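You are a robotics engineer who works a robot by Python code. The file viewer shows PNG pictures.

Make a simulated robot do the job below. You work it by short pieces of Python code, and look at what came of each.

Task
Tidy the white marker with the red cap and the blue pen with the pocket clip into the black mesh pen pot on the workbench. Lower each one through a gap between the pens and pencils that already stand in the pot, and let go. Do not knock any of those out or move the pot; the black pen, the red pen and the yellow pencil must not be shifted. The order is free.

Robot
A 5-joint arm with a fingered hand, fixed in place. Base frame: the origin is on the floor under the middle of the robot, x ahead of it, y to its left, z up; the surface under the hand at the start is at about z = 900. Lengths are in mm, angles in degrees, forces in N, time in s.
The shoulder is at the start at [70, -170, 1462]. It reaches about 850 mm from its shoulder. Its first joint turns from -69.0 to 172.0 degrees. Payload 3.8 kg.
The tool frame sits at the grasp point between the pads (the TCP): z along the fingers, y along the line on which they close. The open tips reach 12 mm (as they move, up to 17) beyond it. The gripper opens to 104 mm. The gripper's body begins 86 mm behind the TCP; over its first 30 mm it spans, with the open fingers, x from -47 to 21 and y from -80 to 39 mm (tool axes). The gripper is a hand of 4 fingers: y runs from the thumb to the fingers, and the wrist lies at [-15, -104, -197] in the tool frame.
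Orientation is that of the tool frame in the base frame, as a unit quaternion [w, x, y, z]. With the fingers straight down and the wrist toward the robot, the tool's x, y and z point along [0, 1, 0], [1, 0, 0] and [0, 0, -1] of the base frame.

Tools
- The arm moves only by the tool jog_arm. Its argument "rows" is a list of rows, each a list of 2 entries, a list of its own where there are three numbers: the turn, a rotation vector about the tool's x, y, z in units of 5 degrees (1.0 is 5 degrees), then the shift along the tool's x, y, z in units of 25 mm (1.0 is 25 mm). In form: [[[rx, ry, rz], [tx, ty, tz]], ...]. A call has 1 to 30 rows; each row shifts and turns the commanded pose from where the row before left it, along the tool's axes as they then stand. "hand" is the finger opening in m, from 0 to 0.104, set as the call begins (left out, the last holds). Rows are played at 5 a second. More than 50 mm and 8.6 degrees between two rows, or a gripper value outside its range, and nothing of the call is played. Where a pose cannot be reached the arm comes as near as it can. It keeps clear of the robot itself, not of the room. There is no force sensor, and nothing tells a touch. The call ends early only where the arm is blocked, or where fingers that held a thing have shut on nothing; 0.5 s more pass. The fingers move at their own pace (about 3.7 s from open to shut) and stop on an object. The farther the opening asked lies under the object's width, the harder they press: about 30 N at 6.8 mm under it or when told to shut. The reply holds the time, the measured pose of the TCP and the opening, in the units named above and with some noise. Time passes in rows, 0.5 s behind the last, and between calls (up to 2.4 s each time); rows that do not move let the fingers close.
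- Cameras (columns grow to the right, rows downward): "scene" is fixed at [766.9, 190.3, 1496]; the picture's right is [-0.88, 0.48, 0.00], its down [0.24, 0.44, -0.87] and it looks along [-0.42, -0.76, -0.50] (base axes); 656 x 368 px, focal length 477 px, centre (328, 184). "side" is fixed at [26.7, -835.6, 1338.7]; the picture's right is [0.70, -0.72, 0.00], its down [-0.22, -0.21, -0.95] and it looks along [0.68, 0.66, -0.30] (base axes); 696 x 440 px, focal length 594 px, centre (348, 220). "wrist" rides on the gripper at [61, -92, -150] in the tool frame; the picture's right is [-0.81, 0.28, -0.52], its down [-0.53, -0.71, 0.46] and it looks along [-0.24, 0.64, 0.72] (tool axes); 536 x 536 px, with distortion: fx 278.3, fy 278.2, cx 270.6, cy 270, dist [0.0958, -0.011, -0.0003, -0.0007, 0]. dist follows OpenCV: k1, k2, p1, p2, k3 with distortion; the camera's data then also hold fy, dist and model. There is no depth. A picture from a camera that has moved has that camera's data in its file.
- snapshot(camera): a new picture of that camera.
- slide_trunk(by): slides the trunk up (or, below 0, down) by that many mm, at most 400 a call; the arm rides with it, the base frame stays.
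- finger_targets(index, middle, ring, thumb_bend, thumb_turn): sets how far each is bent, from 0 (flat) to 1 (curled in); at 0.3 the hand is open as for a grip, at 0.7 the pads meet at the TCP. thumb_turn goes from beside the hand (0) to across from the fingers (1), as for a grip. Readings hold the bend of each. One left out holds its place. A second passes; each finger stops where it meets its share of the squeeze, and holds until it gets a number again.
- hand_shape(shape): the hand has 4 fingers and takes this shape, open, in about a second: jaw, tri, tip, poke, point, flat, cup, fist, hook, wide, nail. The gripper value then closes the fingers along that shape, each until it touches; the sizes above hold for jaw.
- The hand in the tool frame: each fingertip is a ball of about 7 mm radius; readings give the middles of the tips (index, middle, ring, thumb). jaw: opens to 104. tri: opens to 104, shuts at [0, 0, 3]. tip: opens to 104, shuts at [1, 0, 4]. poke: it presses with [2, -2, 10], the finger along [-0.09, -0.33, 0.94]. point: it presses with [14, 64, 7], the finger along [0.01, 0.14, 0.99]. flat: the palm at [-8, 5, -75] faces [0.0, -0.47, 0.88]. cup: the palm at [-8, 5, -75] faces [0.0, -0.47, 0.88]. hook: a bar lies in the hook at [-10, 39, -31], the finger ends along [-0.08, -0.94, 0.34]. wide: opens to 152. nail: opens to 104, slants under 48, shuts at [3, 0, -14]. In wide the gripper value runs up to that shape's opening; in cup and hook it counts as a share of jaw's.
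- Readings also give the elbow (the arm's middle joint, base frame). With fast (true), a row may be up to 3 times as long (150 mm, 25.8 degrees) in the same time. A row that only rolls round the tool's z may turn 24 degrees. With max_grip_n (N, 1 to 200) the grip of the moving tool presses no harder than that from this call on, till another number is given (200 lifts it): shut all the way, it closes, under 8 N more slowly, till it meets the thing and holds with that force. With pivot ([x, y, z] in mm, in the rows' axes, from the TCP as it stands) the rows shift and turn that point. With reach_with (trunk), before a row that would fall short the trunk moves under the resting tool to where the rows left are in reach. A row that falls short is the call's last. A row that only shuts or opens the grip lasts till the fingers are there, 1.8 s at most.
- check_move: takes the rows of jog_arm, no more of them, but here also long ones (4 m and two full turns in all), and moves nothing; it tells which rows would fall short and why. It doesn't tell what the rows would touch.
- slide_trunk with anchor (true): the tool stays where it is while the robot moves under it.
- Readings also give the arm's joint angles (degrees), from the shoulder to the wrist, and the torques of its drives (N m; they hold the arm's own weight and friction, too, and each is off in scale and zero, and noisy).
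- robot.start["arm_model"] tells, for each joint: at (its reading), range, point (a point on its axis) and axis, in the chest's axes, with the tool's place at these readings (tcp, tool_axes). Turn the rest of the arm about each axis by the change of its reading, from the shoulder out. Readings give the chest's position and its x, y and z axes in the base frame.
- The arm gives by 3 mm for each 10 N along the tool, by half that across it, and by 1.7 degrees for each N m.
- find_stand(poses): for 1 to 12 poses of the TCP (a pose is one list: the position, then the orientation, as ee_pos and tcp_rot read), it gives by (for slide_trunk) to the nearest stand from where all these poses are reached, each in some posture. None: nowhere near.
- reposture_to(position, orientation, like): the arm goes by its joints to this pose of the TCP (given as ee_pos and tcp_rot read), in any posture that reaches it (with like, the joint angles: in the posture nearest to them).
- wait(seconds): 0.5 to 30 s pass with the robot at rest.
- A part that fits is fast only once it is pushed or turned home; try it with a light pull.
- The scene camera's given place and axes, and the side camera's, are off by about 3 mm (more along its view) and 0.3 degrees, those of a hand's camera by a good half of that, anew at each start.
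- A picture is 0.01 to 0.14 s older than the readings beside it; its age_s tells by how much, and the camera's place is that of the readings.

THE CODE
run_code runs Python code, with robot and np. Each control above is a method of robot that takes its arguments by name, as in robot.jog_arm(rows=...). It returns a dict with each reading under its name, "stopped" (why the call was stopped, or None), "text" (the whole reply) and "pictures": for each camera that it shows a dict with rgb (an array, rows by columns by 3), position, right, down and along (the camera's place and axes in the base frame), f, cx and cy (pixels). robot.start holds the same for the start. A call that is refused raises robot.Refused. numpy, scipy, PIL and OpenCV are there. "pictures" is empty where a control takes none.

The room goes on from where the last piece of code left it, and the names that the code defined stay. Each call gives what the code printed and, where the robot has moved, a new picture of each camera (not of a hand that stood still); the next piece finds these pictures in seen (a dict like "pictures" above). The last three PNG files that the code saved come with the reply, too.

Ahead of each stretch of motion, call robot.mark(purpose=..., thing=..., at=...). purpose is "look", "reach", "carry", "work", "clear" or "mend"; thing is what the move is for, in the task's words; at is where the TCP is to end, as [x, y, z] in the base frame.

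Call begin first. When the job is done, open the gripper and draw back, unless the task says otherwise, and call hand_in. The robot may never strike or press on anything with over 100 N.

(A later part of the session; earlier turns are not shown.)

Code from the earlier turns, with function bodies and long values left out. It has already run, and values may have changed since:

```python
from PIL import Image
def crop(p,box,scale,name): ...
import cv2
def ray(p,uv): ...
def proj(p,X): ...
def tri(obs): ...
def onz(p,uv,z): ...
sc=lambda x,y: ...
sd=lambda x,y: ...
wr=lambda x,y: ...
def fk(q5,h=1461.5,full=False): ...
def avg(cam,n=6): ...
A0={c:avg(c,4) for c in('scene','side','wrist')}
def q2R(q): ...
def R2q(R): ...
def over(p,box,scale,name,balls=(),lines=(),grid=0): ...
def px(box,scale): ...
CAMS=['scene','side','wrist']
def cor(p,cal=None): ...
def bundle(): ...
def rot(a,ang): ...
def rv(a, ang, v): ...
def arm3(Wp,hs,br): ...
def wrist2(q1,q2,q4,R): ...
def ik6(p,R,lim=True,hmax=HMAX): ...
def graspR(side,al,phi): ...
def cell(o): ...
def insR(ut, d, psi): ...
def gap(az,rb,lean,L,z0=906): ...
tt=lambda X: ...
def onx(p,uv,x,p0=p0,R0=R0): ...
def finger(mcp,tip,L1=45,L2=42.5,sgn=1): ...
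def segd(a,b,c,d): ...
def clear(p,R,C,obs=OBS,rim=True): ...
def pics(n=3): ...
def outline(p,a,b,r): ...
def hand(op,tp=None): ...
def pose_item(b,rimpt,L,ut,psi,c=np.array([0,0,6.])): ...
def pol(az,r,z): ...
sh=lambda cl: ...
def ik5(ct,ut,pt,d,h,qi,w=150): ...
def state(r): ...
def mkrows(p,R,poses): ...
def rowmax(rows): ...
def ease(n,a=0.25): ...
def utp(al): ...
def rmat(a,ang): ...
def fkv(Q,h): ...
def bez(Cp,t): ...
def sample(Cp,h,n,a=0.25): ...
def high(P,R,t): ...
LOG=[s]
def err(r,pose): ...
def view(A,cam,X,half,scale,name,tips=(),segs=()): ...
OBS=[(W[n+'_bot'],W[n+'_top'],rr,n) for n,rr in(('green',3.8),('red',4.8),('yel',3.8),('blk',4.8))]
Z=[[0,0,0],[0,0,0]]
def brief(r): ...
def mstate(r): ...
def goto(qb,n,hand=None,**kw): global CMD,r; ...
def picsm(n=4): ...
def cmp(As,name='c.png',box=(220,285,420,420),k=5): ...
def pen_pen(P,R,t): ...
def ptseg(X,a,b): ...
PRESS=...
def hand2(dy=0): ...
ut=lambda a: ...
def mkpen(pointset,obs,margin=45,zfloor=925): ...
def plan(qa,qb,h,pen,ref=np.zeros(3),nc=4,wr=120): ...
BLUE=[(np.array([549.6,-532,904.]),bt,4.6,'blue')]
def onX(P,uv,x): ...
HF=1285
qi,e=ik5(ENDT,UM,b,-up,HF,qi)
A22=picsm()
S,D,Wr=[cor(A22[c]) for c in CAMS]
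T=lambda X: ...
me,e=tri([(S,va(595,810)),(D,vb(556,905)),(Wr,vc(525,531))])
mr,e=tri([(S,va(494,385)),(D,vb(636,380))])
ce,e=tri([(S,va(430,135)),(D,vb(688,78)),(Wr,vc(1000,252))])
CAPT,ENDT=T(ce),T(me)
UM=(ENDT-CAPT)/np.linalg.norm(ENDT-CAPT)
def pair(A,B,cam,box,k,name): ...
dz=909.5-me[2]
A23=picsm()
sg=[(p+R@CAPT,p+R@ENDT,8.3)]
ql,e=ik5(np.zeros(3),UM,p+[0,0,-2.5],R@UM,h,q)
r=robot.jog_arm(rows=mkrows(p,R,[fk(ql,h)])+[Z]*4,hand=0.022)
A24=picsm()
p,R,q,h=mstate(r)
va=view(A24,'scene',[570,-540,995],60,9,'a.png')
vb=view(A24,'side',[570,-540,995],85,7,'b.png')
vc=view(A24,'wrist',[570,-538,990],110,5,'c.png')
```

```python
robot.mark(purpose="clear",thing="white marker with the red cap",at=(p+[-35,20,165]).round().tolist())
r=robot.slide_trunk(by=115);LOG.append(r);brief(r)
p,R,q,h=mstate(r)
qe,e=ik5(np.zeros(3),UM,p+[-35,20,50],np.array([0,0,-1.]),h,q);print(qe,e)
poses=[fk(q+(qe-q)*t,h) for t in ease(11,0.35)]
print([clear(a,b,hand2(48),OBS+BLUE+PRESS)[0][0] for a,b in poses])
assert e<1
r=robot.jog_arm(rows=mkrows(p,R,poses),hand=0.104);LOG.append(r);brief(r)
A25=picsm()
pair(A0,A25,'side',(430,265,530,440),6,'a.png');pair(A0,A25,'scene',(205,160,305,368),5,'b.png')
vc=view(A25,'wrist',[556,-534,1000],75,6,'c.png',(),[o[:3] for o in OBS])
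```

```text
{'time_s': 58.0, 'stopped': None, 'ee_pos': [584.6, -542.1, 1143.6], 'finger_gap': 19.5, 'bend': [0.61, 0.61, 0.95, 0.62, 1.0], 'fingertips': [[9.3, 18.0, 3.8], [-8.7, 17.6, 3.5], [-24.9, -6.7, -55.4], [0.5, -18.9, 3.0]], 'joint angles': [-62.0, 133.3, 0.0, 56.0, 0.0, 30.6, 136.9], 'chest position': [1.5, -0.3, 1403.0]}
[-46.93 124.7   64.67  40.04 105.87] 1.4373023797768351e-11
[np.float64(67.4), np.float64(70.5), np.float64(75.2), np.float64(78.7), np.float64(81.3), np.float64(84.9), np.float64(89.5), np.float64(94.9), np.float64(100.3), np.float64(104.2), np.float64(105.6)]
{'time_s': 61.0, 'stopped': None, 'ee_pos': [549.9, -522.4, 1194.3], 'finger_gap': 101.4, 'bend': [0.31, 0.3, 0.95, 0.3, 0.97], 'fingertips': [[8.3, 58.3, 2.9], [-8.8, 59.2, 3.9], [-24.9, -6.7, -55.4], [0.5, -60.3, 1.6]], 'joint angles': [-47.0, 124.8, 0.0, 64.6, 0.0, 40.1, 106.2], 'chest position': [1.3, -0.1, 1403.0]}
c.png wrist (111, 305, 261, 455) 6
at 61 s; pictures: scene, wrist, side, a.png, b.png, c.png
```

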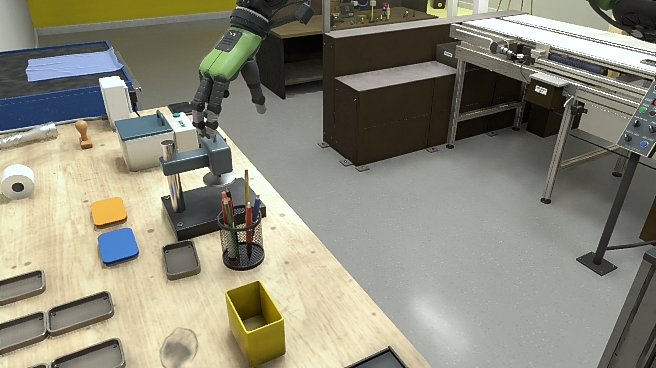

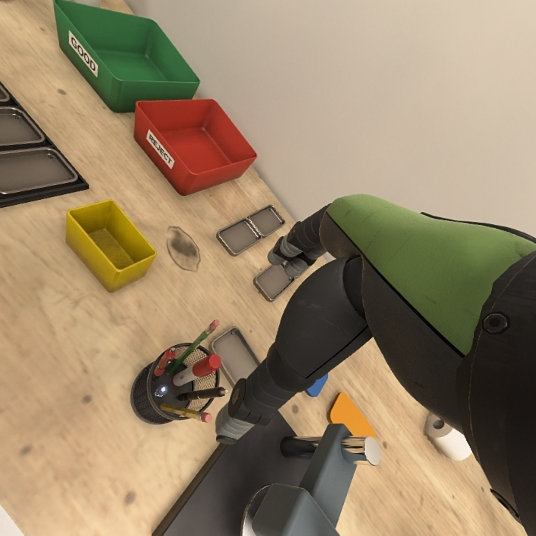

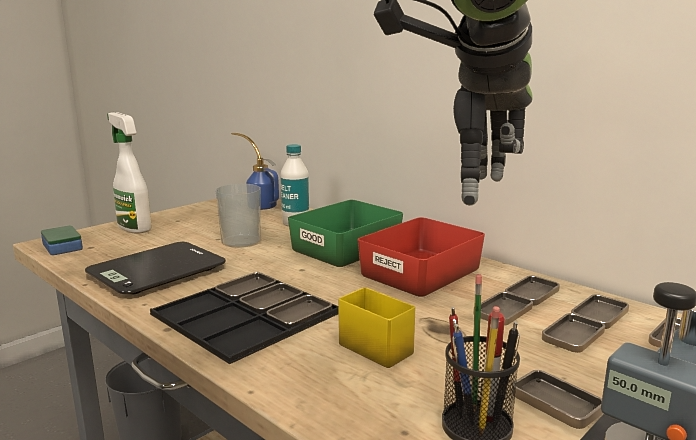

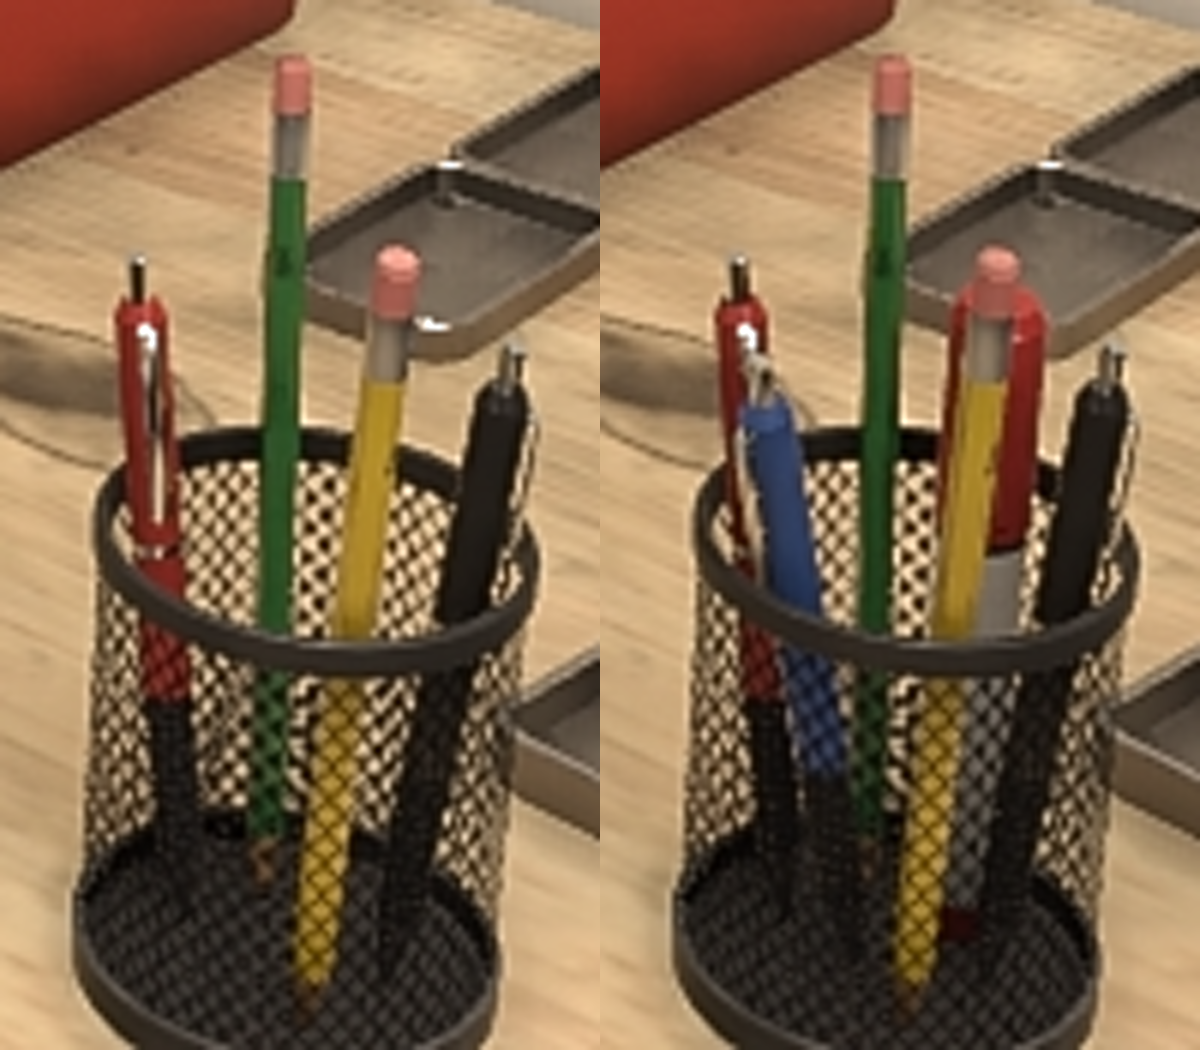

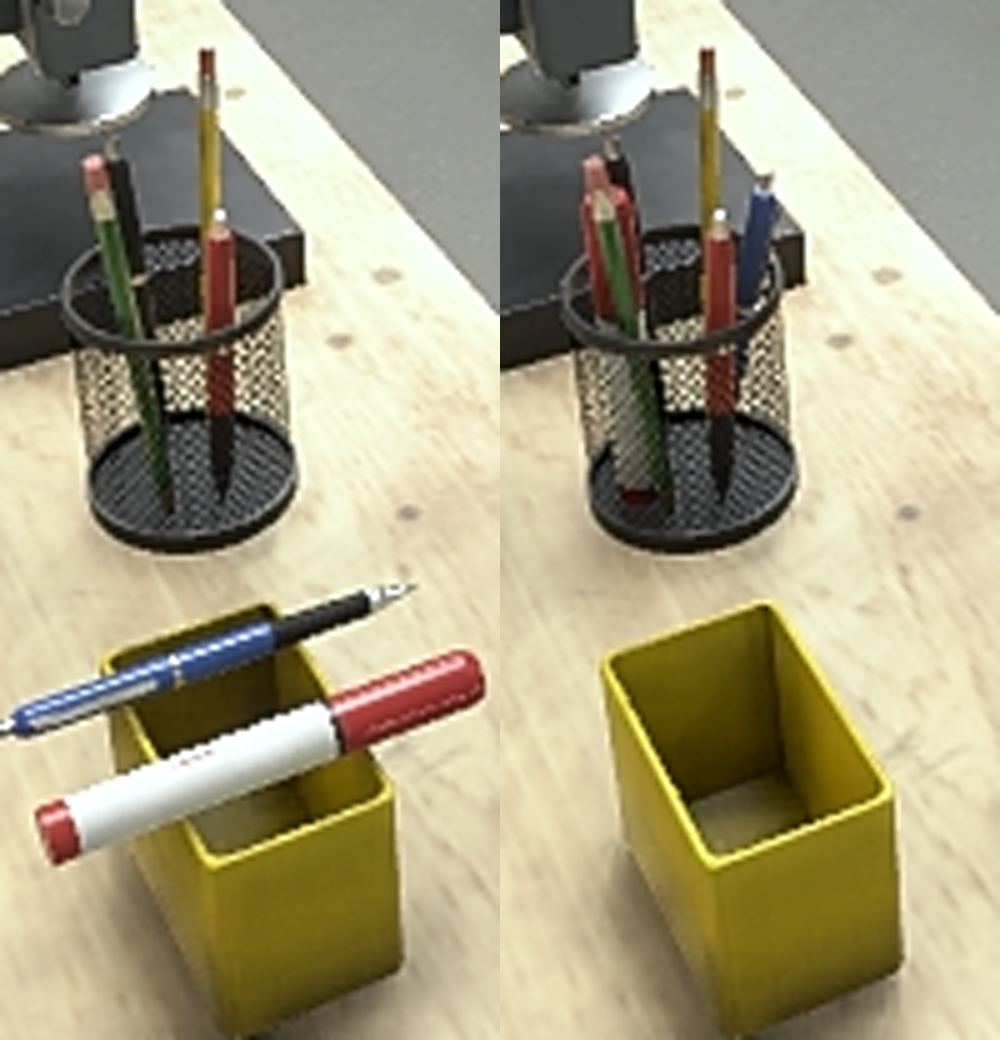

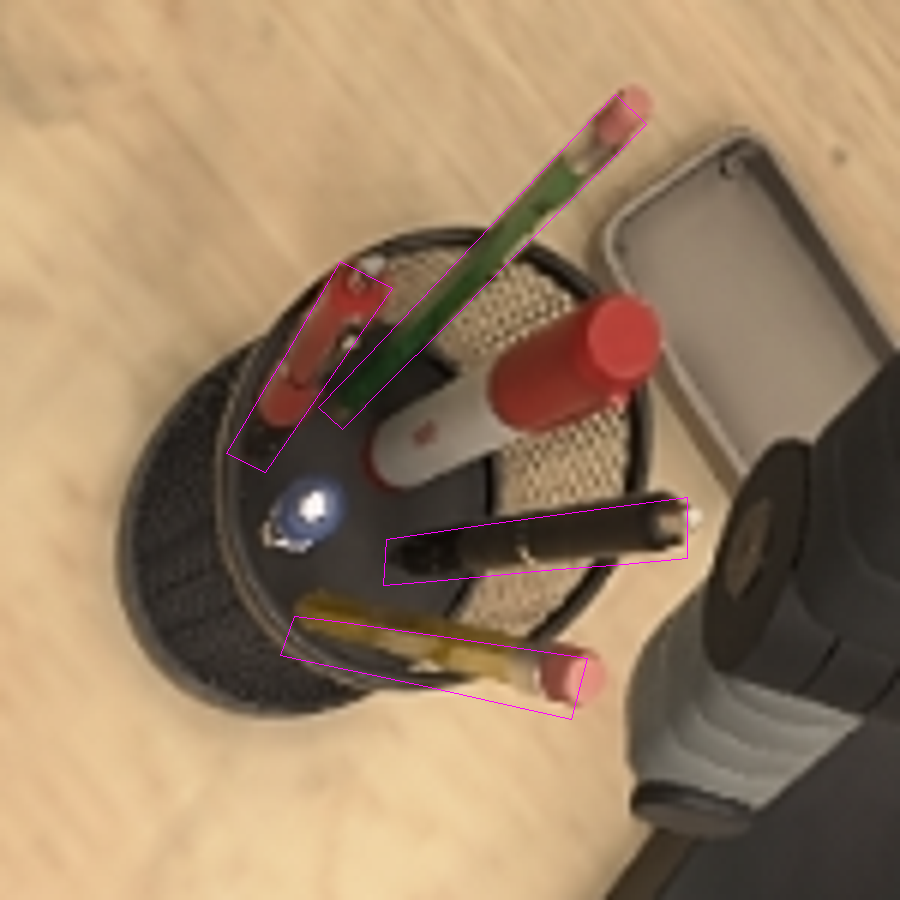

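Request:
hand_in()

```text
Handed in.
```

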